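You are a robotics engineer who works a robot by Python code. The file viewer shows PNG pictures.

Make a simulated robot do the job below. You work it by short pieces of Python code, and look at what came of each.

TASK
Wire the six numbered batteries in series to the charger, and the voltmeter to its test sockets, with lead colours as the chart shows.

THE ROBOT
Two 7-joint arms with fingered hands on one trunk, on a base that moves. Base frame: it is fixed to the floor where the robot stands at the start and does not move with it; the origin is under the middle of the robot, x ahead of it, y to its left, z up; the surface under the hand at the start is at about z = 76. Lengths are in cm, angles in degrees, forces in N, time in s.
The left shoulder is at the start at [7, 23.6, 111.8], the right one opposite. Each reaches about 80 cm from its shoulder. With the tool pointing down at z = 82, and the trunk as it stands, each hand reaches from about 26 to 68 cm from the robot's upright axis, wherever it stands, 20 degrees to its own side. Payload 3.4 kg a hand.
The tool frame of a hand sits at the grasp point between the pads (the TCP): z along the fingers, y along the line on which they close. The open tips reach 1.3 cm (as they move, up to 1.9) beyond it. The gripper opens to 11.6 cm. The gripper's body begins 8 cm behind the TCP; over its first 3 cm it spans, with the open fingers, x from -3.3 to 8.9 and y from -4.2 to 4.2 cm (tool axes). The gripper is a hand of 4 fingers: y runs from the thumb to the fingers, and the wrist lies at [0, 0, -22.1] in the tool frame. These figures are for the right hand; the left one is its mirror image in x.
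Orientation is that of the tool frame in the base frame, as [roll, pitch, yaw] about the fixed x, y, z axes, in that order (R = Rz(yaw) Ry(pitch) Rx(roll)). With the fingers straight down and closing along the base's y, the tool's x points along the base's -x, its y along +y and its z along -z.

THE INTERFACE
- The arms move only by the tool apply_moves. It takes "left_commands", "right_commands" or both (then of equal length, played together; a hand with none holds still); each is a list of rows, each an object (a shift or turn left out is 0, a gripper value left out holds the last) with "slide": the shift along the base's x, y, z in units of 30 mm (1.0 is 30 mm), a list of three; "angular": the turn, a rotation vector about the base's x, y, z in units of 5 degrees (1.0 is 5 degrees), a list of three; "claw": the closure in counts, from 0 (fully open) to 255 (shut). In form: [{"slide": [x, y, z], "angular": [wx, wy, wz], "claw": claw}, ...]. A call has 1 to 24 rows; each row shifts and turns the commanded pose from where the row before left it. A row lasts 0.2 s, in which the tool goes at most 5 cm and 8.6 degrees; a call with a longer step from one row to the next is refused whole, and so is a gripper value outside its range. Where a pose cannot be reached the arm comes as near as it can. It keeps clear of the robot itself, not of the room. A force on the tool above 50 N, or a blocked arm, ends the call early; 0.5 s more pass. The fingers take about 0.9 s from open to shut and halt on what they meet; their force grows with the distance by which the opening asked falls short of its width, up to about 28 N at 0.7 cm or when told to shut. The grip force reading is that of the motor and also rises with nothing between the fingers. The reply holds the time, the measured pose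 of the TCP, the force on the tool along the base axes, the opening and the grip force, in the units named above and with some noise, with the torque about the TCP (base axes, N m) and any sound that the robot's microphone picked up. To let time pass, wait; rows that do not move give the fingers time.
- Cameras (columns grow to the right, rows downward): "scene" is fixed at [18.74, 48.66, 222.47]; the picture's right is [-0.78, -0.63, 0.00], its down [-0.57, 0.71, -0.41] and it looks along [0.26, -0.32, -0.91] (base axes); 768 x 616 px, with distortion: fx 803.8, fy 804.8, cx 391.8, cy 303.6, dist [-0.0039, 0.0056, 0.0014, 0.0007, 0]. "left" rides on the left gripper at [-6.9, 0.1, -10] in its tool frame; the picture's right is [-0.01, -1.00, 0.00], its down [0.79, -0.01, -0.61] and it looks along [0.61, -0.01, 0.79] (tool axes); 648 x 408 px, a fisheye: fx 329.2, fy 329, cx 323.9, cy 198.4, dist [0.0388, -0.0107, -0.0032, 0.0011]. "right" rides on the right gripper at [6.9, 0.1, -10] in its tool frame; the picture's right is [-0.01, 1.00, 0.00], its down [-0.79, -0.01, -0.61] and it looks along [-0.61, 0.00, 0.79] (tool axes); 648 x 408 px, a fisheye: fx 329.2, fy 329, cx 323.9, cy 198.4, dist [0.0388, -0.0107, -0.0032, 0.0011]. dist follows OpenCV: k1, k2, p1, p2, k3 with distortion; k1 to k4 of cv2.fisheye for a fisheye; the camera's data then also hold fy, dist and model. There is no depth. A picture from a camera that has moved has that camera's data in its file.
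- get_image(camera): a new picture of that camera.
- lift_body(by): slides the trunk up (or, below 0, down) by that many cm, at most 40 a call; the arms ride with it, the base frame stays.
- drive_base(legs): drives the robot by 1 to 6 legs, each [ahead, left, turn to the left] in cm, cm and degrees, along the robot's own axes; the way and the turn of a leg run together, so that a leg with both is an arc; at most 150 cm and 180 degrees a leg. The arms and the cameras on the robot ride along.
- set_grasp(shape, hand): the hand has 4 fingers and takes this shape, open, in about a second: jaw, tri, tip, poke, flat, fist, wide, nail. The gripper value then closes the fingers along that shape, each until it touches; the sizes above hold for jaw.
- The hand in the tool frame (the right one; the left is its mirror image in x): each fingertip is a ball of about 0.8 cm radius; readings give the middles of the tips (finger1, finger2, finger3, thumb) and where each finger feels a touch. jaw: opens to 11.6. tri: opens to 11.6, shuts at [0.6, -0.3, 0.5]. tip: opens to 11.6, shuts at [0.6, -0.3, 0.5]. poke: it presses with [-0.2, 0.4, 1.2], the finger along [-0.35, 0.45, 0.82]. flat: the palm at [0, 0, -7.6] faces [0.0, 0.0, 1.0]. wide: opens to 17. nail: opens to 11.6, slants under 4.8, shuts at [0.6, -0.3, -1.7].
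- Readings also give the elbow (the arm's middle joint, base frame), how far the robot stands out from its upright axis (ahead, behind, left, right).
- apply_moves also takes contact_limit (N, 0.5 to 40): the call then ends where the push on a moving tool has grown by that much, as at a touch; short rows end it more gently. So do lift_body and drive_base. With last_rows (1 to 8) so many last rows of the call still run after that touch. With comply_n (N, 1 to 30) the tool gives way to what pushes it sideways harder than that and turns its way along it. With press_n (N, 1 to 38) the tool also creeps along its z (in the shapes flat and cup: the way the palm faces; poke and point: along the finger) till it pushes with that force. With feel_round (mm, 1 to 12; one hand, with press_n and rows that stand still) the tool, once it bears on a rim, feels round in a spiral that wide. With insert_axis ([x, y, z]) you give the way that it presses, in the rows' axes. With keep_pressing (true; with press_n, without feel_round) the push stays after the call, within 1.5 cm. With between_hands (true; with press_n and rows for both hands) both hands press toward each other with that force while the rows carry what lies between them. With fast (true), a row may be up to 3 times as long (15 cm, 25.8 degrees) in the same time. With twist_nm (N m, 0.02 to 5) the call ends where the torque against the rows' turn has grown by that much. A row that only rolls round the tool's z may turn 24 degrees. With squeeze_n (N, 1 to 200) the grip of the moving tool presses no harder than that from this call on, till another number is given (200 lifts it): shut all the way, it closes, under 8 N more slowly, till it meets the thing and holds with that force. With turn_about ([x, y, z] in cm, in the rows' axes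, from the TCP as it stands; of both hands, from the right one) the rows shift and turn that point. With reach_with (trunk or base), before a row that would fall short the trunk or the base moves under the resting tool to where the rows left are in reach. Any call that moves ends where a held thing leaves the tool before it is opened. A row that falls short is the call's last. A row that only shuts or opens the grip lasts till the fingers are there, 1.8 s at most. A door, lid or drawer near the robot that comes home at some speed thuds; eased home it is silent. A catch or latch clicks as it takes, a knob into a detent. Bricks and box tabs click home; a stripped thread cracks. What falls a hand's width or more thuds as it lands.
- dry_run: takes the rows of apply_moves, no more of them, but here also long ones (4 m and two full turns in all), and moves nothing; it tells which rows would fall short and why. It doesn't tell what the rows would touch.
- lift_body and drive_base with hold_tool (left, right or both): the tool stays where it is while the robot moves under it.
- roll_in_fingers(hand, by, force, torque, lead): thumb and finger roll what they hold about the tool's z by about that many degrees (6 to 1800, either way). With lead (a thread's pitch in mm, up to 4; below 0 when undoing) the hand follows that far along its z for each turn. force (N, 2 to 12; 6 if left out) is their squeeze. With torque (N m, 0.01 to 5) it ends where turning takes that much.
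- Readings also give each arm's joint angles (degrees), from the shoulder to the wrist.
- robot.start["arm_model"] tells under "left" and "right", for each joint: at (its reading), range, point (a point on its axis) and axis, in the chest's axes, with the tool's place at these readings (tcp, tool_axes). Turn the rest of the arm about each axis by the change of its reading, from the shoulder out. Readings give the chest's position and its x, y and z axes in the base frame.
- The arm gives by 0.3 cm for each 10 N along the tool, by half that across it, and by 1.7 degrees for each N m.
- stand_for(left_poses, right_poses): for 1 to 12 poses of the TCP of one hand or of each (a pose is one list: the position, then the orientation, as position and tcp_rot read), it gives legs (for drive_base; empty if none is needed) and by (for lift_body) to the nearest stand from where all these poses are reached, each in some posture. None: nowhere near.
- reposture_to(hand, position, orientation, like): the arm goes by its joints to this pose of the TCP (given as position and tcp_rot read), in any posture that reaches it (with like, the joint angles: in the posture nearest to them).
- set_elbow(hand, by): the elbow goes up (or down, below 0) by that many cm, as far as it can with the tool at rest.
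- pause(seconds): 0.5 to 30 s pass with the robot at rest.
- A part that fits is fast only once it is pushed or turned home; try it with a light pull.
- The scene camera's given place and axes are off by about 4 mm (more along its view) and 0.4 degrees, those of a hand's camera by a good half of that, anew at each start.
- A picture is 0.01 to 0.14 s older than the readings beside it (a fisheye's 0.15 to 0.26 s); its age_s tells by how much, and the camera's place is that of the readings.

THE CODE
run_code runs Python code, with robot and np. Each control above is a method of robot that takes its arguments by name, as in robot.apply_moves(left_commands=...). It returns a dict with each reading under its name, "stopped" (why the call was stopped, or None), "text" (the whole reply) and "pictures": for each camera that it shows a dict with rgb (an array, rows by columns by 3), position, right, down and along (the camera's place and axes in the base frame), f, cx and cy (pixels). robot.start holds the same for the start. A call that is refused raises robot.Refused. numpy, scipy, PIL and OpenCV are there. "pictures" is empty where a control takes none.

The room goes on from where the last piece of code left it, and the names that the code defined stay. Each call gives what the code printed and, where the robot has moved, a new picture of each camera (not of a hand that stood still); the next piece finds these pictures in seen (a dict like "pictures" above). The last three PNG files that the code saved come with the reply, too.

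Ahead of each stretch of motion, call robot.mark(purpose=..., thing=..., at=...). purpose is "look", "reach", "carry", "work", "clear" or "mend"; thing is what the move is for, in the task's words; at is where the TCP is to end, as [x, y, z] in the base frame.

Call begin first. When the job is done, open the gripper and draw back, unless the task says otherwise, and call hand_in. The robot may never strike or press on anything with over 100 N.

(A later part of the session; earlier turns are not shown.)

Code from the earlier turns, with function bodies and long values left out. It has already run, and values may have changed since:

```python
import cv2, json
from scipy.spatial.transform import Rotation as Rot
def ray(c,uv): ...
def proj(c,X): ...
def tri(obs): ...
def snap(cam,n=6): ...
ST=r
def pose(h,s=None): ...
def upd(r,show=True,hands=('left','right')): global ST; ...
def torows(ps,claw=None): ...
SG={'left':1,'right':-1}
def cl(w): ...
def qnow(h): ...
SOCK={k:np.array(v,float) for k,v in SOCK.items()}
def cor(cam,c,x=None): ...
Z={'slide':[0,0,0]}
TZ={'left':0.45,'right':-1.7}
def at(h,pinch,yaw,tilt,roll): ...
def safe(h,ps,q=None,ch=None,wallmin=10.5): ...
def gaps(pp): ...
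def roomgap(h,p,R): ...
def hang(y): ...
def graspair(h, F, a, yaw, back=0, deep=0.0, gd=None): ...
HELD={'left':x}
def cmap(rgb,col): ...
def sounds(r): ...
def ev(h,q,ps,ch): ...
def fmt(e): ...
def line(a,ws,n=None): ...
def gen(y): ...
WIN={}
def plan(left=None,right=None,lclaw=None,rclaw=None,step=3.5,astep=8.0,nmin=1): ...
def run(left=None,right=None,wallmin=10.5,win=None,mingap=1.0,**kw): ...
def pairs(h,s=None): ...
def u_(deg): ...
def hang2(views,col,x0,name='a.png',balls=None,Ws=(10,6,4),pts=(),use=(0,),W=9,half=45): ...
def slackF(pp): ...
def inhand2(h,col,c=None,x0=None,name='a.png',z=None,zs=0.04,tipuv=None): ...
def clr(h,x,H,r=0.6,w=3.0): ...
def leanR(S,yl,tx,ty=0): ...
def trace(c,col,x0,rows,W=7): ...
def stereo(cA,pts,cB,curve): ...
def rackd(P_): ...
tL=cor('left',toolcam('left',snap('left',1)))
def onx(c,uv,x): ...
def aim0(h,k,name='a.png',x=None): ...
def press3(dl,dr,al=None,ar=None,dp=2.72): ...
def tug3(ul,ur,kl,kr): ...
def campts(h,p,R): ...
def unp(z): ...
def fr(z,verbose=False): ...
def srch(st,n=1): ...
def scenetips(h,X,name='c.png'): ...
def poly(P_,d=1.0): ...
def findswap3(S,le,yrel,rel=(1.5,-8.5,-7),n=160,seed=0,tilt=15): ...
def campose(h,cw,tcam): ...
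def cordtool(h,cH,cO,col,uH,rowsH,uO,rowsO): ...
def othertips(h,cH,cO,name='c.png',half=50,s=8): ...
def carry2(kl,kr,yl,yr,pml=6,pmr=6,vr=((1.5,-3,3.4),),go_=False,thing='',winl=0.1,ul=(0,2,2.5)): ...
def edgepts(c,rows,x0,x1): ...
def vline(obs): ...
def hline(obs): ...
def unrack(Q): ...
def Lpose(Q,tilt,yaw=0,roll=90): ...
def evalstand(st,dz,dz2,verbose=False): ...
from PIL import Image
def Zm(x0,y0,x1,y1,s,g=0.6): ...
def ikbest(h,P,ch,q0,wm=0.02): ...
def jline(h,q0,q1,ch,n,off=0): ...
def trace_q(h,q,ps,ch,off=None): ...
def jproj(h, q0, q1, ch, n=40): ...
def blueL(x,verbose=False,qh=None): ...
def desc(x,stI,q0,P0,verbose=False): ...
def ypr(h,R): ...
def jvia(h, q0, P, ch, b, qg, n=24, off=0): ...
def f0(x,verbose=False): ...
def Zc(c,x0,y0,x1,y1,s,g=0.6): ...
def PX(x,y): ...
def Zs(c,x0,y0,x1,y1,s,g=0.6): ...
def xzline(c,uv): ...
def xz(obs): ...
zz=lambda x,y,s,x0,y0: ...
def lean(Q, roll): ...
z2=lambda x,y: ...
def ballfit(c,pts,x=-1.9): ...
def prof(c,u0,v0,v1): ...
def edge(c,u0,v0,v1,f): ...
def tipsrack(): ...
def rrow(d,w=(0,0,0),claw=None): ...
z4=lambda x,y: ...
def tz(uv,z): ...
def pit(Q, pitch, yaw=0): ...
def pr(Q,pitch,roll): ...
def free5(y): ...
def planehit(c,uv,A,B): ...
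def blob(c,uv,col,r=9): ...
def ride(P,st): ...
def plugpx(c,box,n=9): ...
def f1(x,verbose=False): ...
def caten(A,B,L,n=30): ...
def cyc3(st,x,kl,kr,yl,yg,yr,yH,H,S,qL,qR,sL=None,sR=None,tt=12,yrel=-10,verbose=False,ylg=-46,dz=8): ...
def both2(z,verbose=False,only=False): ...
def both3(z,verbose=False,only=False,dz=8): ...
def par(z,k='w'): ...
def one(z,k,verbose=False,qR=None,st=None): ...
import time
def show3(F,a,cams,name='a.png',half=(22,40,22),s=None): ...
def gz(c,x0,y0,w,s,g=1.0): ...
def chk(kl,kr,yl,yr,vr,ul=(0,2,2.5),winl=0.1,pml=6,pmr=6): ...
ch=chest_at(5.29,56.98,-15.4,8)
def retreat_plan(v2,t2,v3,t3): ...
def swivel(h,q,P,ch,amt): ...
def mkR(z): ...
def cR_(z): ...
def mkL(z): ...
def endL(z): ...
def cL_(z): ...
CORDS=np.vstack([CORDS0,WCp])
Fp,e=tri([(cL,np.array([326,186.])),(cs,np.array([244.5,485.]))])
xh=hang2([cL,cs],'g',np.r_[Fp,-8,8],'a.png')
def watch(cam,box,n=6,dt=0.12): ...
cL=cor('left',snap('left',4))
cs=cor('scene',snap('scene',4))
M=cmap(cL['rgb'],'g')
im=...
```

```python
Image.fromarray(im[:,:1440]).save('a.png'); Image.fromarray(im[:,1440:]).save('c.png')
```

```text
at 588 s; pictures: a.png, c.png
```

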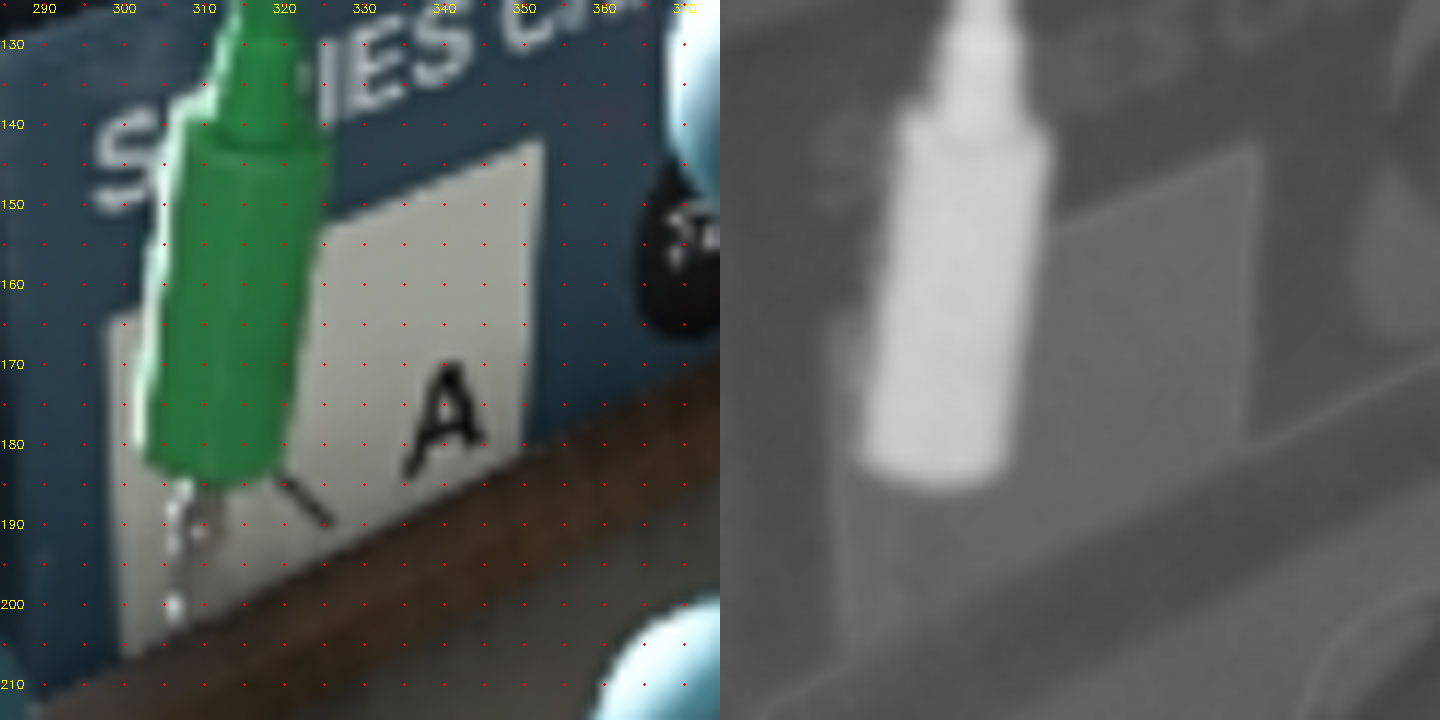

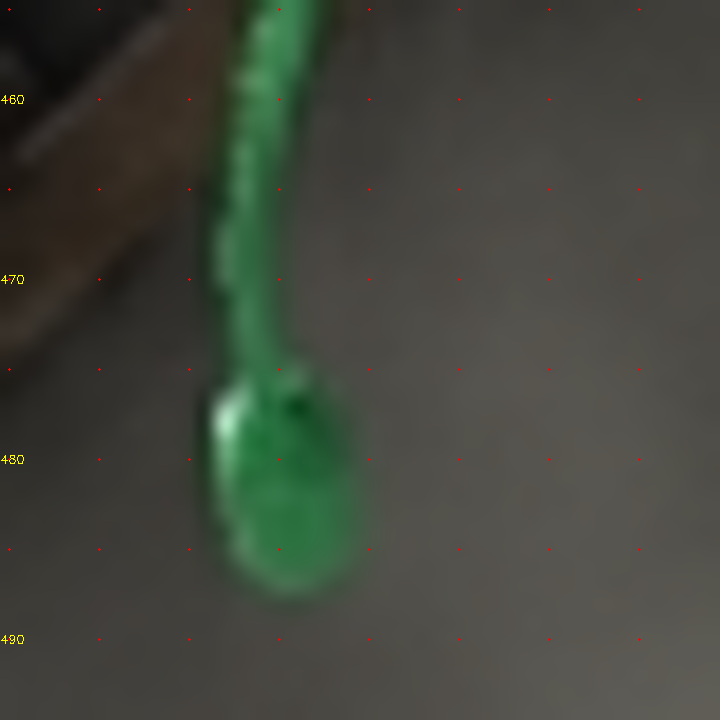

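```python
Fp,e=tri([(cL,np.array([310.1,181.5])),(cs,np.array([239.8,483.8]))]); Rr,e2=tri([(cL,np.array([316.0,141.])),(cs,np.array([239.2,478.8]))]); a=(Fp-Rr); print(Fp,e,Rr,e2,np.linalg.norm(a)); a/=np.linalg.norm(a); print(a)
xh=hang2([cL,cs],'g',np.r_[Fp,np.degrees(np.arctan(a[0]/-a[2])),np.degrees(np.arctan(a[1]/-a[2]))],'a.png',Ws=(5,4,3),W=4)
```

```text
[56.45 43.44 86.15] [0.0066115606129149, 0.006611560612904424] [56.32 43.01 88.95] [0.0012402596315020818, 0.0012402596315075852] 2.8350202696966655
[ 0.04  0.15 -0.99]
hanging face [56.34 43.46 86.28] lean [0.6 9.8] sleeve [56.31 42.86 89.78] n [38, 38] rms 0.51 ['rear 0.2 q 0.15 pin [-0.2  0.2] q 1.4']
at 588 s; pictures: a.png
```

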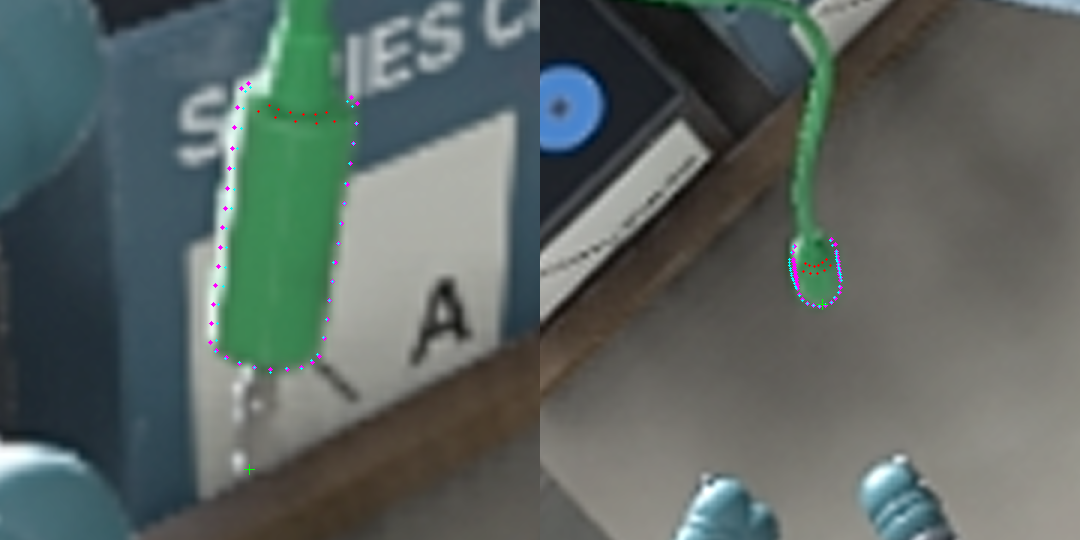

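```python
F=np.array([56.38,43.46,86.22]); a=np.array([0.02,0.165,-0.986]); a/=np.linalg.norm(a)
Sg=np.array([58,43.4,102.])
for yw in (-46,-50,-54):
    Wl=[graspair('left',F,a,yw,back=3.0),graspair('left',F,a,yw,back=0.0)]
    out,pp,n=plan(Wl,None,step=2,astep=5)
    e=ev('left',qnow('left'),pp['left'],ch); print(yw,n,fmt(e),gaps(pp).min().round(1),min(roomgap('left',*x) for x in pp['left']))
    e2=ev('left',e['q'],line(Wl[-1],[leanR(Sg,-59,9,-3)]),ch); print('   S',fmt(e2))
```

```text
-46 4 q [  61   35 -108  105  -46  -54 -162] elb [ 42.  85. 108.] zmin 107 wall 128.8 margin 9 err 0.0 dq 7 13.4 6.873911379790585
   S q [  80   48 -105  117  -34  -30 -164] elb [ 42.  90. 116.] zmin 110 wall 130.4 margin 8 err 0.0 dq 6
-50 4 q [  63   36 -109  105  -48  -48 -159] elb [ 42.  86. 108.] zmin 107 wall 129.6 margin 13 err 0.0 dq 6 13.0 6.801259997736613
   S q [  81   48 -107  117  -34  -31 -163] elb [ 42.  90. 116.] zmin 110 wall 130.9 margin 9 err 0.0 dq 5
-54 4 q [  65   38 -110  105  -51  -43 -154] elb [ 42.  86. 109.] zmin 108 wall 130.2 margin 17 err 0.0 dq 6 12.7 6.732635436887806
   S q [  83   48 -108  117  -35  -31 -162] elb [ 43.  90. 116.] zmin 111 wall 131.3 margin 10 err 0.0 dq 5
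at 588 s; pictures: none, as the robot has not moved
```

```python
yw=-51
Wl=[graspair('left',F,a,yw,back=3.0),graspair('left',F,a,yw,back=0.0)]
robot.mark(purpose='reach',thing='green lead, plug 2',at=Wl[-1][0].round(1).tolist())
r=run(Wl,None,step=1.7,astep=5,lclaw=lambda s:cl(2.8-0.75*min(1,s*1.5)),still=2)
time.sleep(2.0)
cL=cor('left',snap('left',6)); cs=cor('scene',snap('scene',6)); cR=cor('right',snap('right',6))
xh=hang2([cL,cs],'g',np.r_[F,1,9.5],'a.png',Ws=(8,5,3),W=5); F2,a2=hang(xh)
p_,R_=campose('left',cL,tL); print('tool sleeve',R_.T@(F2-a2*3.55-p_),'axis',R_.T@a2)
scenetips('left',F2-a2*3.55)
```

```text
left q [  64   37 -110  105  -49  -47 -157] elb [ 42.  86. 109.] elb zmin 108 wall(elb,wrist) 130.1 103.4 wrist zmin 92 margin 14 err 0.0 dq 4
 rows 5 hand gap 12.9
t 590.0 stopped: None
  left p [55.99, 42.75, 91.75] rot [135.4, 80.7, 84.6] F [0.3, -0.2, 0.6] T [0.0, 0.02, -0.01] w 1.94 gf 0.1
     q [63.2, 36.7, -108.8, 105.1, -49.1, -46.5, -157.5] elb [41.5, 86.21, 109.04] tips [[-1.92, 1.8, 0.56], [1.93, 1.74, 0.36], [2.0, -1.76, 0.46], [-1.84, -1.84, 0.44]]
    left_mean force: [0.64, -0.28, 0.17]
    right_mean force: [0.19, 0.32, -0.79]
    right_touch: [[1.85, 0.6, -1.53], -, -, [1.84, -0.6, -1.68]]
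    left joints allow a turn about the tool's z of: [40.0, -360.0]
    stands out: [65.4, 26.3, 44.8, 29.7]
    chest position: [5.4, 57.05, 120.18]
hanging face [56.31 43.5  86.53] lean [4.9 5. ] sleeve [56.   43.19 90.06] n [38, 38] rms 0.50 ['rear 0.0 q 0.13 pin [0.2 1.8] q 1.8']
tool sleeve [ 1.68  0.13 -0.18] axis [0.99 0.01 0.1 ]
at 590 s; pictures: scene, left, a.png, c.png
```

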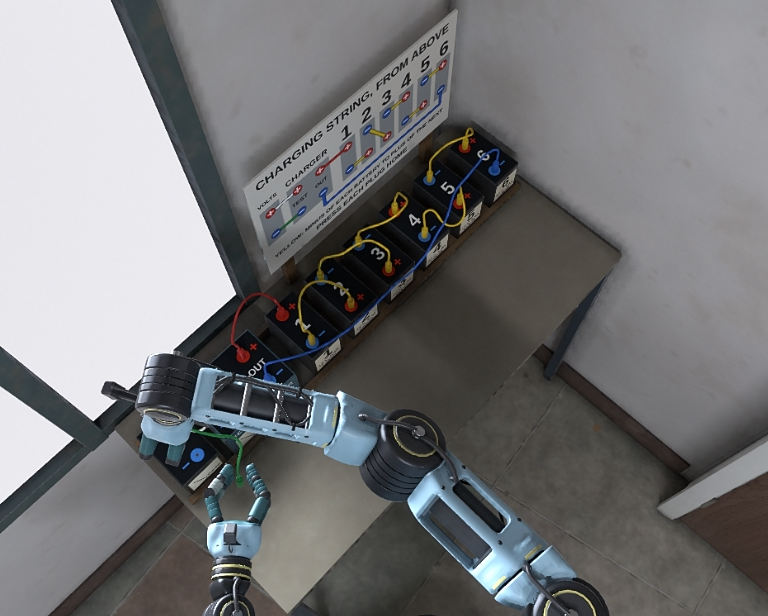

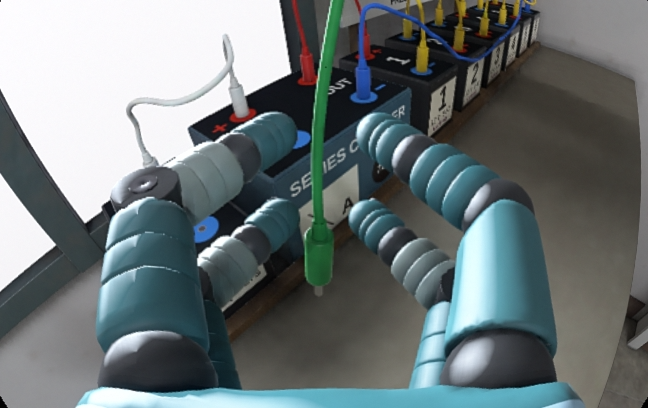

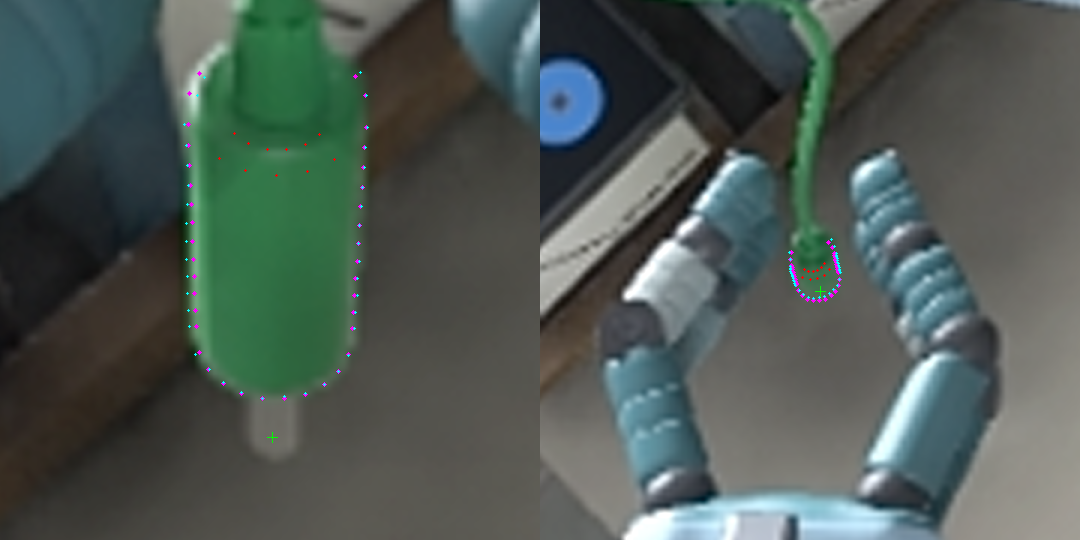

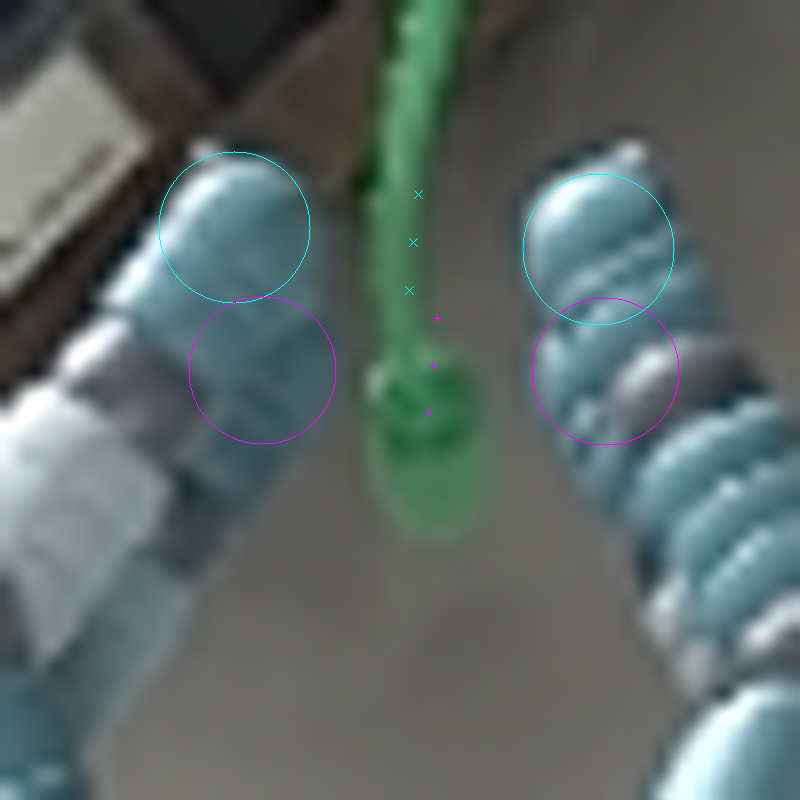

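```python
Image.fromarray(np.hstack([gz(cL,275,210,90,8),gz(cs,224,455,40,18)])).save('a.png')
print(cordtool('left',cL,cs,'g',318,list(range(215,20,-8)),239,list(range(474,446,-2))).round(2))
```

```text
[[-0.06  0.23  0.16  0.  ]
 [-4.98 -0.07 -1.18  0.  ]
 [-3.42  0.11 -0.32  0.  ]
 [-3.35  0.13  0.03  0.02]
 [-3.22  0.14  0.41  0.03]
 [-3.08  0.15  0.79  0.03]
 [-2.95  0.14  1.18  0.02]
 [-2.81  0.13  1.56  0.01]
 [-2.78  0.1   1.91  0.  ]
 [-3.81 -0.03  1.88  0.  ]
 [-4.39 -0.13  2.    0.  ]
 [-5.21 -0.25  2.04  0.  ]
 [ 2.29  0.32  5.15  0.  ]
 [ 2.71  0.33  5.66  0.  ]]
at 590 s; pictures: a.png
```

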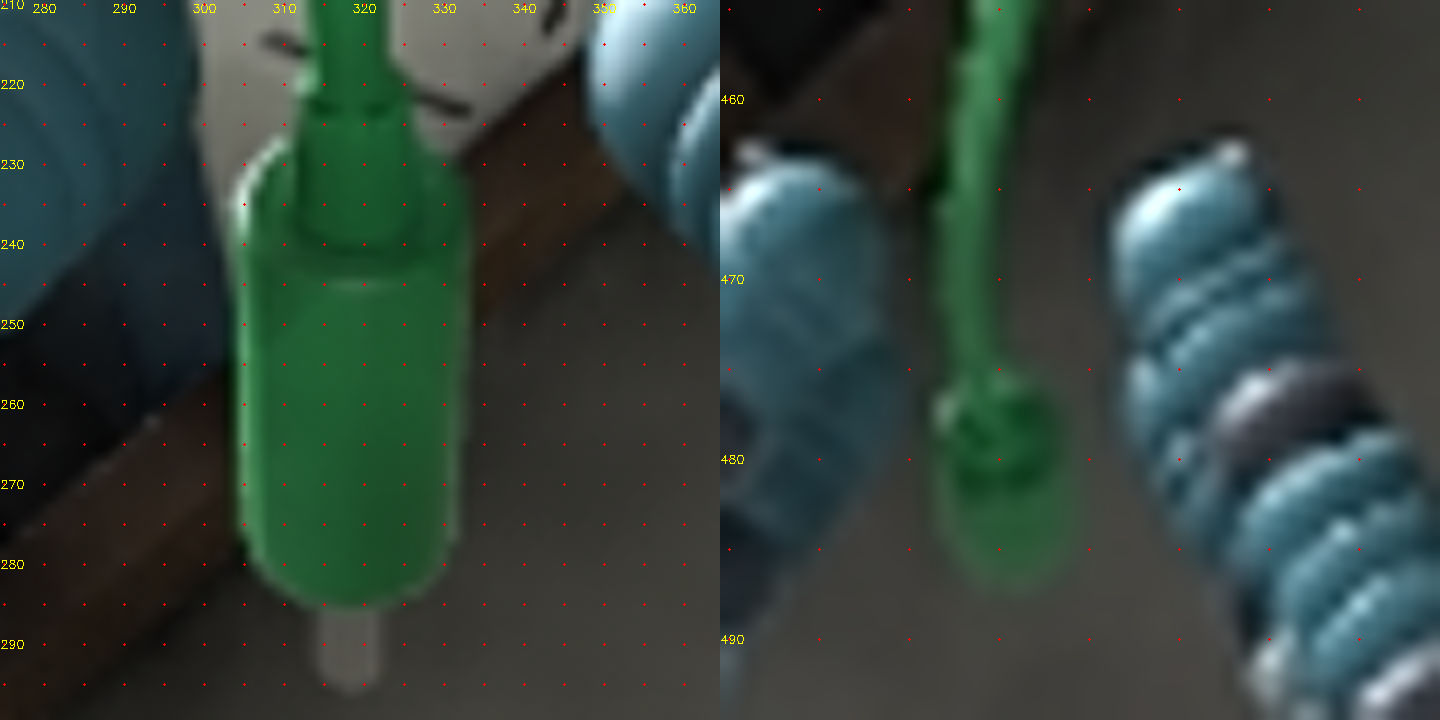

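```python
Rr,e=tri([(cL,np.array([318.3,235.3])),(cs,np.array([239.4,478.3]))]); Ff,e2=tri([(cL,np.array([318.2,275.0])),(cs,np.array([240.2,483.7]))])
rt=R_.T@(Rr-p_); ft=R_.T@(Ff-p_); print(rt,ft,e,e2,np.linalg.norm(Rr-Ff)); at_=(ft-rt)/np.linalg.norm(ft-rt); print('sleeve',rt-at_*0.8,at_)
d=np.linalg.norm(Rr-cL['position']); print('expected width',1.2*330/d)
g=cL['rgb'].astype(float); M=cmap(cL['rgb'],'g')
for row in (215,200,170,150,135,120,100,80):
    w=np.clip(M[row-1:row+2,300:345].mean(0),0,None); print(row,round(w.sum()/np.percentile(w,92),1),round((w*np.arange(300,345)).sum()/w.sum(),1))
print(proj(tL,np.array([[1.9,0,0.52],[-1.9,0,0.52]])))
```

```text
[2.86 0.14 0.42] [5.37 0.14 0.32] [0.01959420238493939, 0.019594202384939658] [0.025802097132788752, 0.02580209713277958] 2.511112524468081
sleeve [2.06 0.15 0.45] [ 1.   -0.   -0.04]
expected width 28.541471940434068
215 11.1 317.4
200 10.9 317.3
170 10.2 316.5
150 11.0 316.6
135 11.1 317.6
120 11.6 318.7
100 11.9 320.6
80 11.4 323.6
[[322.42 216.44]
 [323.67 130.66]]
at 590 s; pictures: none, as the robot has not moved
```

```python
cL8=cor('left',snap('left',10))
ims=[gz(cL8,298,y0,40,11,0.8) for y0 in (185,145,105,65)]
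Image.fromarray(np.hstack(ims)).save('a.png')
Image.fromarray(gz(cR,270,200,110,8,0.8)).save('b.png')
for t in np.array(ST['left_fingertips']): print(t,proj(cR,p_+R_@t))
print(proj(cR,Rr),proj(cR,p_+R_@[-1.9,0.15,0.5]),proj(cR,p_+R_@[-1.9,0.15,1.5]))
```

```text
[-1.92  1.8   0.56] [307.36 179.3 ]
[1.93 1.74 0.36] [301.86 164.05]
[ 2.   -1.76  0.46] [312.01 193.42]
[-1.84 -1.84  0.44] [316.49 212.98]
[305.89 174.15] [311.58 195.18] [322.22 192.07]
at 590 s; pictures: a.png, b.png
```

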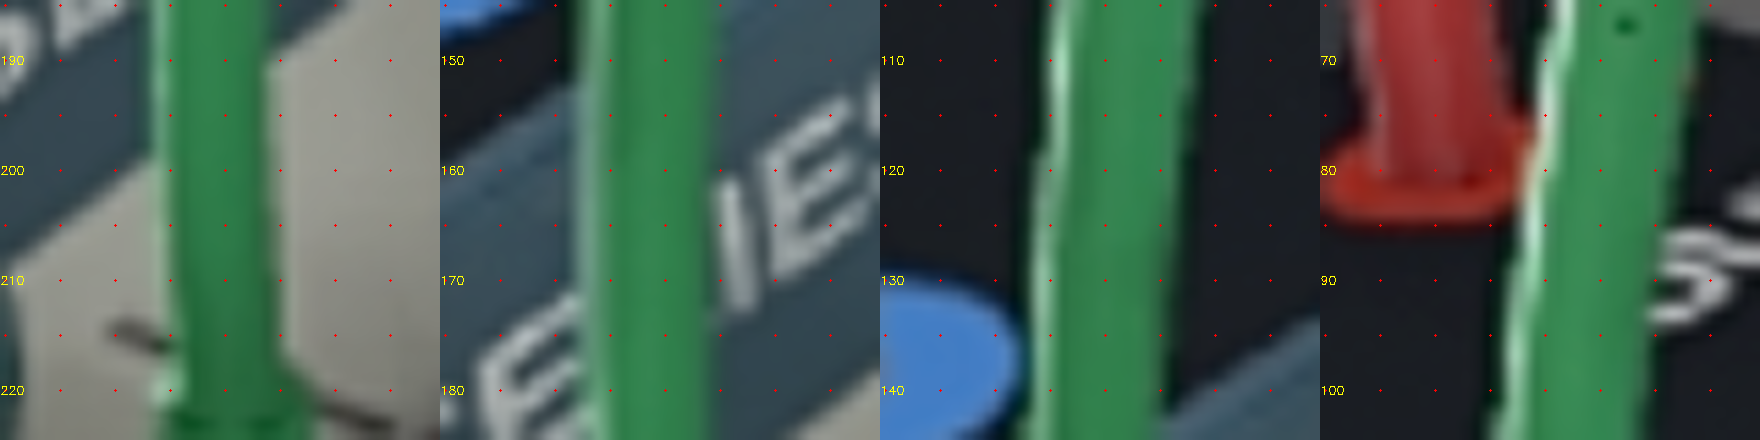

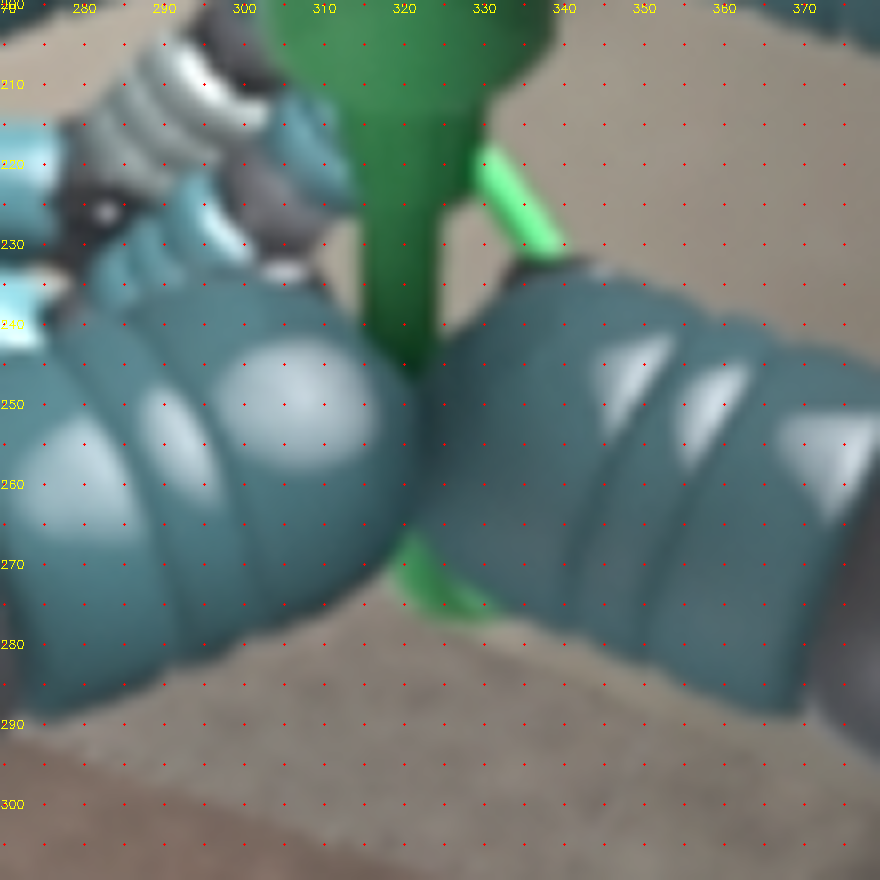

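```python
a_=trace(cL,'g',318,list(range(215,3,-6)))
P3=stereo(cR,np.array([[331,220],[334,225],[337.5,230]],float),cL,a_); print(np.c_[(P3[:,:3]-p_)@R_,P3[:,3]].round(2))
for uv in ([331,220],[337.5,230]):
    d=R_.T@ray(cR,np.array(uv,float)); o=R_.T@(cR['position']-p_); print([(o+d*t).round(1).tolist() for t in (22,24,26,28)])
```

```text
[[-5.94 -0.35  1.54  0.01]
 [-6.06 -0.54  1.65  0.23]
 [-6.19 -0.73  1.8   0.47]]
[[-9.7, 2.1, 1.5], [-8.0, 1.0, 1.5], [-6.3, -0.1, 1.5], [-4.7, -1.2, 1.5]]
[[-10.1, 1.5, 1.7], [-8.5, 0.3, 1.8], [-6.9, -0.8, 1.8], [-5.2, -2.0, 1.8]]
at 590 s; pictures: none, as the robot has not moved
```

```python
def grab2(h,St,zt,pitch):
    p,R=pose(h); X=p+R@np.array(St); up=-R[:,0]*SG[h]; ax=np.cross(up,R[:,2]); R2=Rot.from_rotvec(np.radians(pitch)*ax).as_matrix()@R
    p2=X-R2@np.array([1.9*SG[h],0,zt]); rows=torows([(p,R),(p2,R2)])
    r=upd(robot.apply_moves(**{h+'_commands':rows+[{'claw':255}]+[Z]*3},squeeze_n=15),False); print('moved',(p2-p).round(2),pairs(h),r.get(h+'_touch'),r[h+'_fingertips'],sounds(r),qnow(h)); return r
r=grab2('left',[1.95,0.15,0.38],0.50,3)
xl,_=inhand2('left','g',None,[3.5,0,0.5,0,0]); HELD['left']=xl
```

```text
moved [ 0.1   0.11 -0.01] (1.69, 1.76) [None, [2.03, 0.24, 0.46], [1.97, -0.48, 0.34], None] [[-1.89, 0.93, 0.57], [1.88, 0.64, 0.44], [1.87, -1.05, 0.46], [-1.82, -0.83, 0.57]] [] [  64.9   37.  -109.2  106.7  -43.1  -45.9 -161.4]
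left in hand: d 3.27 y -0.18 z 0.40 yaw -0.7 pitch 1.7 tip [ 6.77 -0.24  0.54] n 28 rms 0.17 bias 0.81 rear shift -2.6 q 0.27 pin off [-0.25  0.75] q 2.2
at 592 s; pictures: scene, left
```

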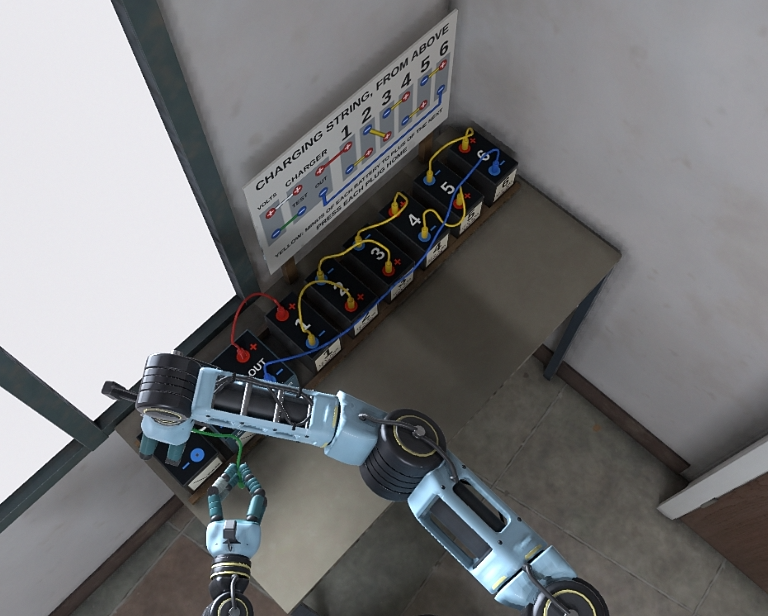

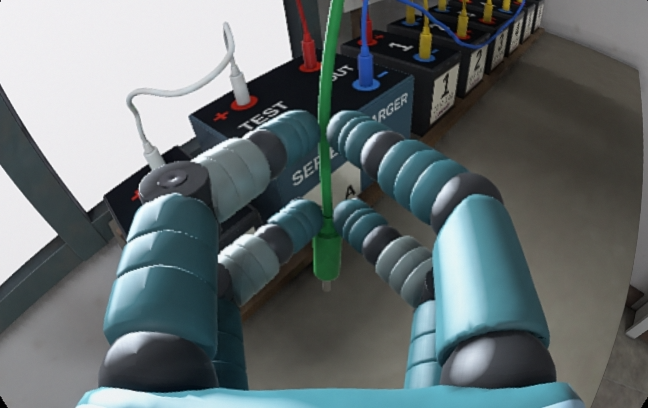

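```python
for S_,yl_ in (([58,43.4,102],-59),([58,44.5,104],-58),([58.5,45,104],-58)):
    e=ev('left',qnow('left'),line(pose('left'),[leanR(S_,yl_,9,-3)]),ch); print(S_,fmt(e))
S=np.array([58,44.5,104.]); yl=-58; yrel=-8
le=leanR(S,yl,9,-3)
wl,wr,win=findswap3(S,le,yrel,rel=(0.5,-11.5,-7))
WIN.update(win); out,pp,n=plan(wl,wr,step=2.6,astep=7); WIN.clear()
eR=ev('right',qnow('right'),pp['right'],ch); G=S+[-0.8,-5.5,-14.5]
for yg in (36,43):
    TZ['right']=-1.72
    W2=[at('right',S+[-1.5,-14,-7],yrel,28,180),at('right',G-u_(yg)*6+[1,-6,4],(yrel+yg)/2,62,180),at('right',G-u_(yg)*6+[0,0,1.5],yg,85,180)]
    e=ev('right',eR['q'],line(wr[-1],W2),ch); print(yg,fmt(e))
    W3=[graspair('right',G+[0,-1.2,-3.3],np.array([0.03,-0.34,-0.94]),yg)]; e=ev('right',e['q'],line(W2[-1],W3),ch); print('  ',fmt(e))
    W4=[at('right',SOCK['T-']+[-2,0,8],8,90,180),at('right',SOCK['T-']+[0,0,3],4,90,180),at('right',SOCK['T-']-u_(4)*9+[0,2,5],4,90,180)]; e=ev('right',e['q'],line(W3[-1],W4),ch); print('  ',fmt(e))
    TZ['right']=-1.55
```

```text
[58, 43.4, 102] q [  81   48 -106  118  -34  -31 -164] elb [ 42.  90. 116.] zmin 111 wall 131.0 margin 8 err 0.0 dq 4
[58, 44.5, 104] q [  84   51 -106  121  -29  -31 -167] elb [ 42.  91. 117.] zmin 111 wall 131.0 margin 5 err 0.0 dq 4
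[58.5, 45, 104] q [  84   52 -106  121  -30  -30 -166] elb [ 42.  92. 117.] zmin 111 wall 131.1 margin 6 err 0.0 dq 4
gap 2.9 slack 18.1 rows 8 via [ 60.3  31.9 103.4] cords 6.5 {'left': (np.float64(0.3), 1)}
 left q [  84   51 -106  121  -30  -31 -166] elb [ 42.  92. 117.] elb zmin 109 wall(elb,wrist) 130.1 103.1 wrist zmin 95 margin 6 err 0.0 dq 3
 right q [ 67  19 -60  76  53 -93 129] elb [ 28.  20. 111.] elb zmin 111 wall(elb,wrist) 62.3 77.1 wrist zmin 118 margin 15 err 0.0 dq 7
[12.3 11.5 10.9  9.5  7.9  5.5  3.1  2.9  4. ] [18.1 16.7 15.7 12.9 11.3 11.3 11.5 12.6 15.3] [20.5 19.1 18.  14.9 12.2  9.6  6.4  3.8  3.9]
36 q [ 23  51 -55 104   6  10 131] elb [  9.  11. 103.] zmin 103 wall 49.8 margin 26 err 0.0 dq 13
   q [ 32  40 -62  97  -3  -1 123] elb [ 14.  14. 101.] zmin 101 wall 52.9 margin 42 err 0.0 dq 4
   q [ -5   5 -22 103 -23  -7 115] elb [ 6. 31. 92.] zmin 92 wall 56.9 margin 23 err 0.0 dq 9
43 q [ 50  55 -85  98  32  22 117] elb [ 13.   8. 108.] zmin 107 wall 49.2 margin 26 err 0.0 dq 13
   q [ 48  44 -80  94  28   6 103] elb [ 17.  11. 106.] zmin 106 wall 50.9 margin 47 err 0.0 dq 5
   q [ -6   1 -19 103   5  -7  84] elb [ 6. 33. 92.] zmin 92 wall 54.5 margin 22 err 0.0 dq 14
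at 592 s; pictures: none, as the robot has not moved
```

```python
S=np.array([58.3,44,102.5]); yl=-61; yrel=-7
le=leanR(S,yl,9,-3)
wl,wr,win=findswap3(S,le,yrel,rel=(0.5,-11.5,-7))
WIN.update(win); out,pp,n=plan(wl,wr,step=2.6,astep=7); WIN.clear()
eL=ev('left',qnow('left'),pp['left'],ch); print(fmt(eL))
if eL['mg']>=7 and gaps(pp).min()>2.5 and slackF(pp).max()<18.6:
    robot.mark(purpose='carry',thing='green lead',at=le[0].round(1).tolist())
    r=run(wl,wr,win=win,step=2.6,astep=7,still=2); print(pairs('left'),pairs('right'),sounds(r))
```

```text
gap 3.2 slack 18.1 rows 10 via [ 60.2  30.2 100.1] cords 5.0 {'left': (np.float64(0.2), 1)}
 left q [  81   50 -106  117  -37  -26 -161] elb [ 42.  92. 116.] elb zmin 109 wall(elb,wrist) 130.1 103.1 wrist zmin 95 margin 10 err 0.0 dq 3
 right q [ 66  19 -60  75  52 -91 127] elb [ 28.  20. 111.] elb zmin 111 wall(elb,wrist) 62.0 74.6 wrist zmin 116 margin 16 err 0.0 dq 9
[12.3 11.2 10.4  9.   8.4  6.1  4.3  4.1  3.5  3.2  4.1] [18.1 16.5 15.2 12.8 11.1 10.6 11.4 13.  13.1 13.9 15.3] [20.5 18.9 17.6 14.9 12.6 10.3  8.4  7.3  5.1  4.1  3.9]
q [  81   50 -106  117  -36  -27 -162] elb [ 42.  91. 116.] zmin 109 wall 129.7 margin 10 err 0.0 dq 3
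 left q [  81   50 -106  117  -37  -26 -161] elb [ 42.  92. 116.] elb zmin 109 wall(elb,wrist) 130.1 103.1 wrist zmin 95 margin 10 err 0.0 dq 3
 right q [ 66  19 -60  75  52 -91 127] elb [ 28.  20. 111.] elb zmin 111 wall(elb,wrist) 62.0 74.6 wrist zmin 116 margin 16 err 0.0 dq 9
 rows 10 hand gap 3.2
t 594.5 stopped: None
  left p [57.76, 44.09, 104.35] rot [132.3, 80.4, 71.3] F [-0.1, 0.9, -0.8] T [0.05, 0.03, 0.0] w 0.02 gf 6.4
     q [83.9, 49.6, -109.0, 116.6, -39.8, -27.0, -156.7] elb [41.86, 91.47, 117.7] tips [[-1.89, 0.93, 0.57], [1.93, 0.76, 0.51], [1.91, -0.96, 0.49], [-1.82, -0.83, 0.57]]
  right p [61.0, 32.48, 94.49] rot [179.7, -14.7, -6.9] F [0.7, 0.1, 0.3] T [-0.01, 0.01, -0.01] w 0.48 gf 5.7
     q [66.2, 18.6, -60.9, 73.8, 52.5, -90.7, 127.2] elb [28.27, 20.06, 110.98] tips [[1.9, 1.24, -1.79], [-1.96, 0.75, -1.73], [-1.93, -0.75, -1.74], [1.89, -1.15, -1.74]]
    left_mean force: [0.0, -0.12, -0.17]
    left_touch: [-, [1.85, 0.23, 0.48], [2.03, -0.4, 0.52], -]
    right_mean force: [0.1, 0.01, -0.35]
    right_touch: [[1.84, 0.63, -1.59], -, -, [1.86, -0.51, -1.74]]
    left joints allow a turn about the tool's z of: [50.0, -360.0]
    right joints allow a turn about the tool's z of: [80.0, -300.0]
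    stands out: [66.8, 26.3, 49.6, 37.6]
    chest position: [5.35, 56.98, 120.55]
(1.72, 1.76) (1.5, 2.39) []
at 595 s; pictures: scene, right, left
```

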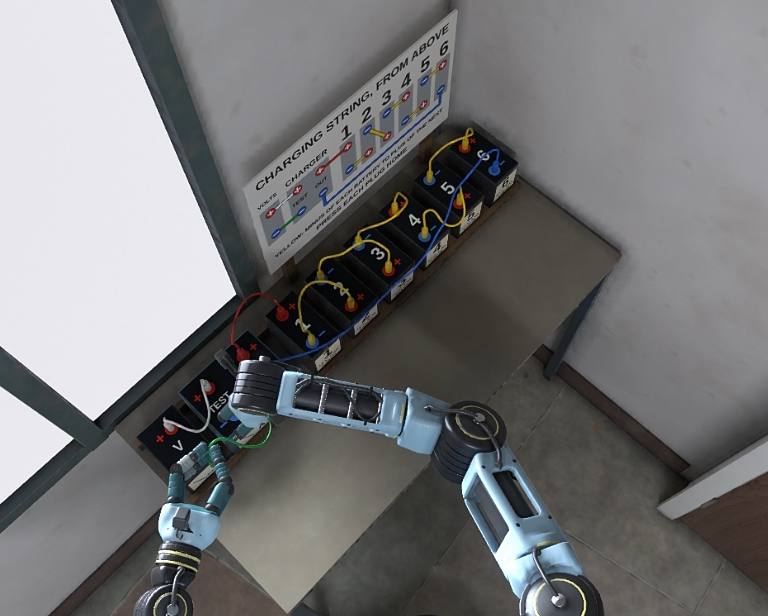

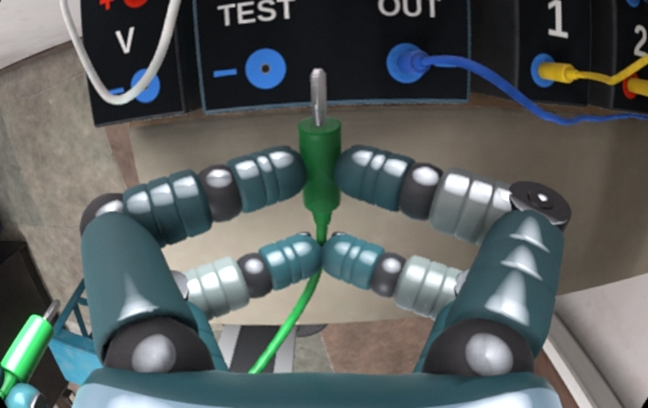

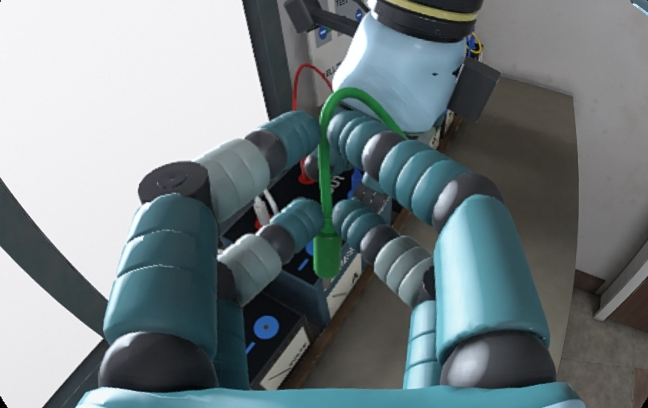

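```python
print(r['text'][:1500])
xl,_=inhand2('left','g',None,HELD['left']); HELD['left']=xl
yg=38; G=S+[-0.8,-5.3,-14]
TZ['right']=-1.72
Wr=[at('right',S+[-1.5,-14,-7],yrel,28,180),at('right',G-u_(yg)*6+[1,-6,4.5],(yrel+yg)/2,62,180),at('right',G-u_(yg)*6.5+[0,0,2],yg,86,180)]
out,pp,n=plan(None,Wr,step=3,astep=8); safe('right',pp['right']); print(n,gaps(pp).round(1),[round(roomgap('right',*x),1) for x in pp['right']],[clr('right',x,CORDS,0.5,w=3) for x in pp['right']])
```

```text
time: 594.5
left_position: [57.76, 44.09, 104.35]
left_tcp_rot: [132.3, 80.4, 71.3]
left_ft_force: [-0.1, 0.9, -0.8]
left_mean force: [0.0, -0.12, -0.17]
left_wrist_torque: [0.05, 0.03, 0.0]
left_width: 0.02
left_gripper_force: 6.4
left_shape: tip
left_fingertips: [[-1.89, 0.93, 0.57], [1.93, 0.76, 0.51], [1.91, -0.96, 0.49], [-1.82, -0.83, 0.57]]
left_touch: [-, [1.85, 0.23, 0.48], [2.03, -0.4, 0.52], -]
left_joint angles: [83.9, 49.6, -109.0, 116.6, -39.8, -27.0, -156.7]
left_elbow: [41.86, 91.47, 117.7]
right_position: [61.0, 32.48, 94.49]
right_tcp_rot: [179.7, -14.7, -6.9]
right_ft_force: [0.7, 0.1, 0.3]
right_mean force: [0.1, 0.01, -0.35]
right_wrist_torque: [-0.01, 0.01, -0.01]
right_width: 0.48
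right_gripper_force: 5.7
right_shape: nail
right_fingertips: [[1.9, 1.24, -1.79], [-1.96, 0.75, -1.73], [-1.93, -0.75, -1.74], [1.89, -1.15, -1.74]]
right_touch: [[1.84, 0.63, -1.59], -, -, [1.86, -0.51, -1.74]]
right_joint angles: [66.2, 18.6, -60.9, 73.8, 52.5, -90.7, 127.2]
right_elbow: [28.27, 20.06, 110.98]
left joints allow a turn about the tool's z of: [50.0, -360.0]
right joints allow a turn about the tool's z of: [80.0, -300.0]
trunk travel left (down, up): [-71.1, 22.9]
robot x, y, heading: [5.29, 56.99, -15.4]
stands out: [66.8, 26.3, 49.6, 37.6]
chest position: [5.35, 56.98, 120.55]
chest axes: [[0.9658, -0.2591, -0.0033], [0.2591, 0.9658, -0.0004], [0.0033, -0.0004, 1.0]]
left in hand: d 3.34 y -0.24 z 0.50 yaw 0.4 pitch 3.1 tip [ 6.83 -0.2   0.77] n 28 rms 0.18 bias 0.54 rear shift 0.2 q 0.28 pin off [2.25 4.  ] q 1.6
 right q [ 27  52 -60 100  13  16 126] elb [ 10.  10. 104.] elb zmin 104 wall(elb,wrist) 49.9 65.4 wrist zmin 94 margin 29 err 0.0 dq 13
11 [3.9 4.9 5.9 5.7 6.  6.7 7.7 8.7 8.7 8.6 8.8 9.2] [9.6, 10.0, 10.3, 10.2, 10.2, 10.1, 10.1, 10.1, 10.0, 9.6, 9.0, 8.5] [4.2, 4.6, 5.0, 5.6, 6.2, 6.8, 7.4, 8.0, 8.4, 8.7, 9.0, 9.3]
at 595 s; pictures: none, as the robot has not moved
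```

```python
robot.mark(purpose='reach',thing='green lead, plug 1 (regrip for pressing in)',at=Wr[-1][0].round(1).tolist())
r=upd(robot.apply_moves(right_commands=[{'claw':cl(3.0)}]),False); print(sounds(r))
r=run(None,Wr,step=3,astep=8,still=2)
print(pairs('left'),r['left_gripper_force'],sounds(r)); time.sleep(2.5)
```

```text
[]
 right q [ 27  52 -60 100  13  16 126] elb [ 10.  10. 104.] elb zmin 104 wall(elb,wrist) 50.0 65.4 wrist zmin 94 margin 29 err 0.0 dq 13
 rows 11 hand gap 3.9
t 599.1 stopped: None
  right p [54.07, 35.74, 92.68] rot [-175.1, -86.0, 33.1] F [0.1, 0.4, -1.0] T [0.01, -0.01, 0.0] w 2.97 gf 0.1
     q [29.1, 52.6, -62.2, 99.8, 16.8, 15.7, 123.7] elb [10.15, 10.33, 105.02] tips [[1.88, 2.28, -1.66], [-1.88, 2.28, -1.72], [-1.91, -2.34, -1.65], [1.93, -2.4, -1.71]]
    left_mean force: [-0.04, -0.18, -0.3]
    left_touch: [-, [1.91, 0.23, 0.48], [2.03, -0.49, 0.44], -]
    right_mean force: [0.19, 0.0, 0.26]
    right joints allow a turn about the tool's z of: [80.0, -360.0]
    stands out: [56.5, 26.3, 49.5, 51.3]
    chest position: [5.22, 56.96, 120.46]
(1.72, 1.76) 6.8 []
at 599 s; pictures: scene, right
```

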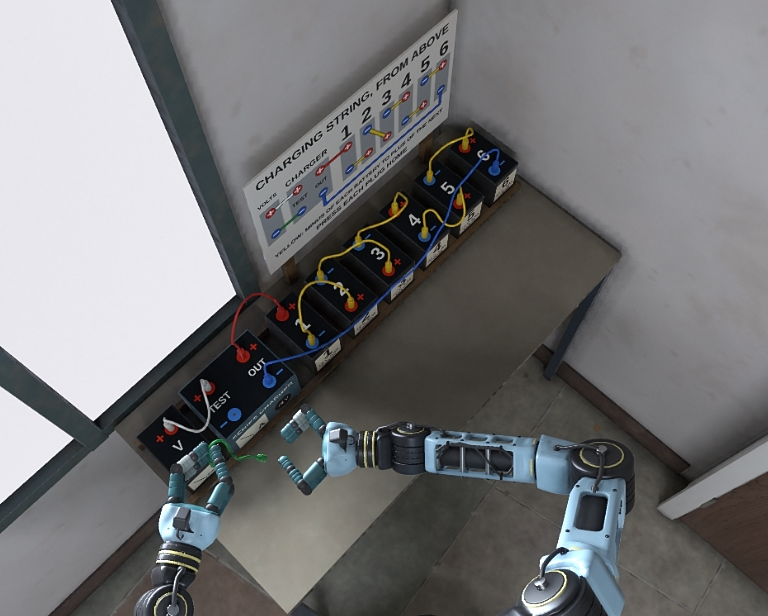

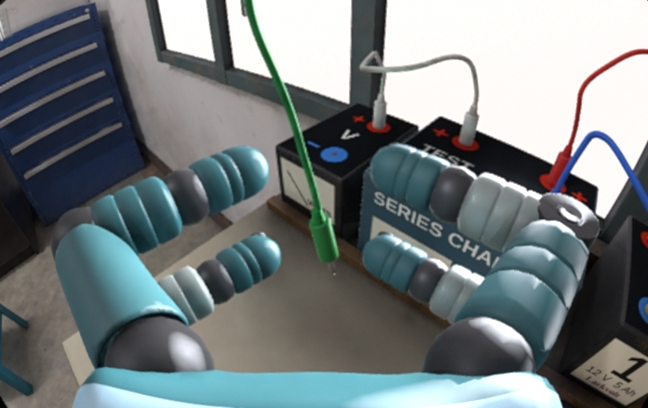

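```python
time.sleep(2.5); print(watch('right',(295,205,365,290),8))
cR=cor('right',snap('right',6)); cs=cor('scene',snap('scene',6)); cL=cor('left',snap('left',6))
Image.fromarray(np.hstack([gz(cR,280,195,90,8),gz(cs,240,440,40,18)])).save('a.png'); Image.fromarray(cL['rgb']).save('b.png')
```

```text
[[323.4, 233.5], [323.4, 233.4], [323.4, 233.5], [323.3, 233.1], [323.3, 233.3], [323.4, 233.5], [323.3, 233.5], [323.3, 233.4]]
at 599 s; pictures: a.png, b.png
```

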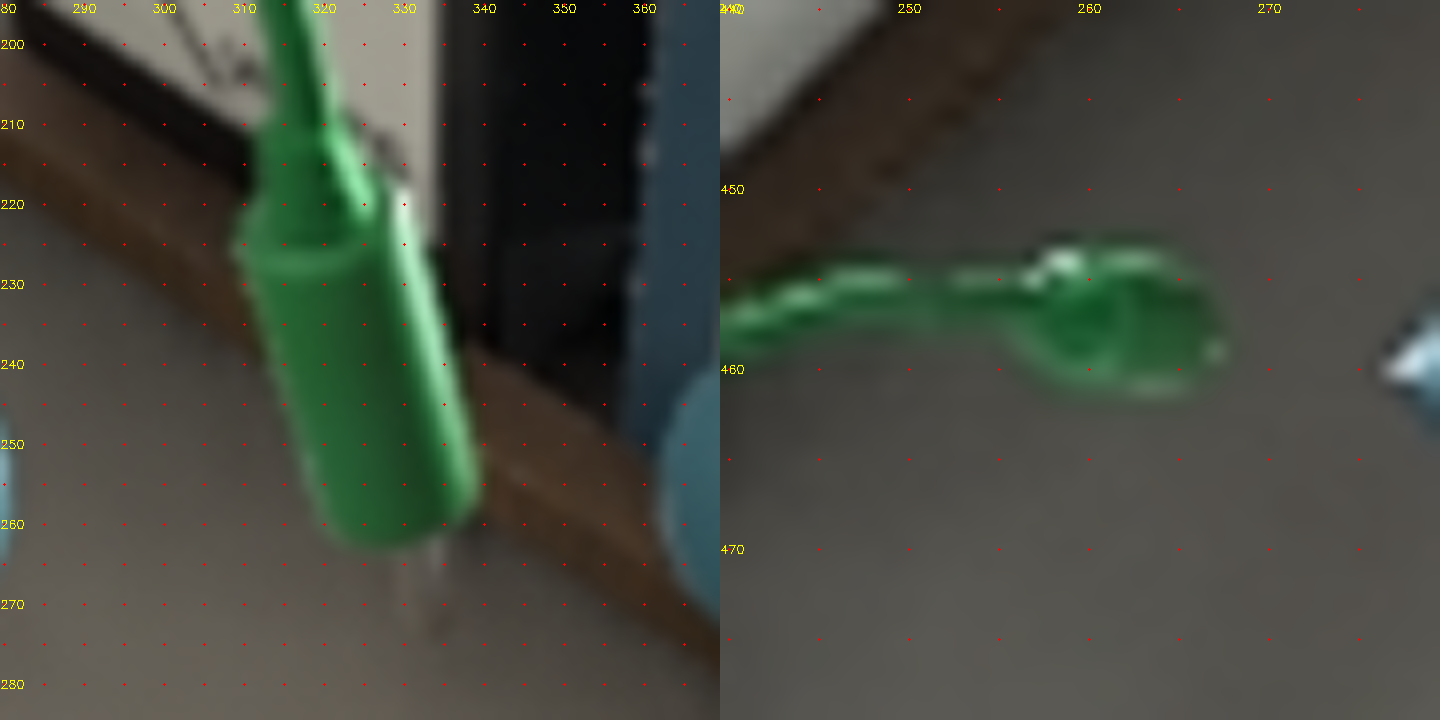

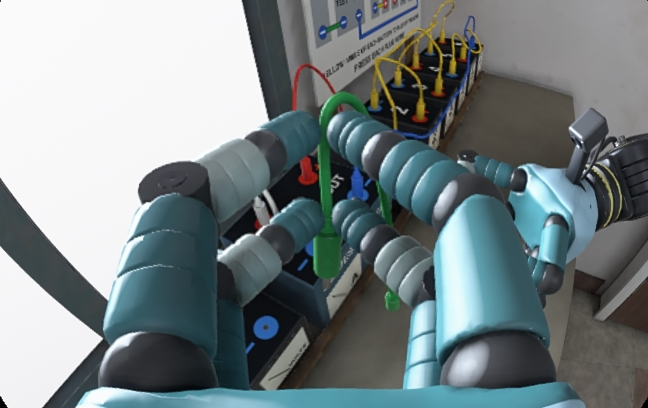

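```python
Fp,e=tri([(cR,np.array([329.3,255.5])),(cs,np.array([263.7,457.8]))]); Rr,e2=tri([(cR,np.array([319.7,221.3])),(cs,np.array([259.2,457.0]))]); a=Fp-Rr; print(Fp,e,Rr,e2,np.linalg.norm(a)); a/=np.linalg.norm(a); print(a)
xh=hang2([cR,cs],'g',np.r_[Fp,np.degrees(np.arctan(a[0]/-a[2])),np.degrees(np.arctan(a[1]/-a[2]))],'b.png',Ws=(5,4,3),W=4)
show3(Fp,a,[cL,cR,cs])
```

```text
[56.75 37.48 84.5 ] [0.004647943510311572, 0.004647943510290453] [56.69 38.09 87.2 ] [0.01087580695264919, 0.010875806952631491] 2.758868415004583
[ 0.02 -0.22 -0.98]
hanging face [56.65 37.39 84.6 ] lean [  1.9 -14. ] sleeve [56.54 38.24 88.05] n [38, 38] rms 0.60 ['rear 0.0 q 0.19 pin [-0.2 -3. ] q 1.4']
at 599 s; pictures: b.png, a.png
```

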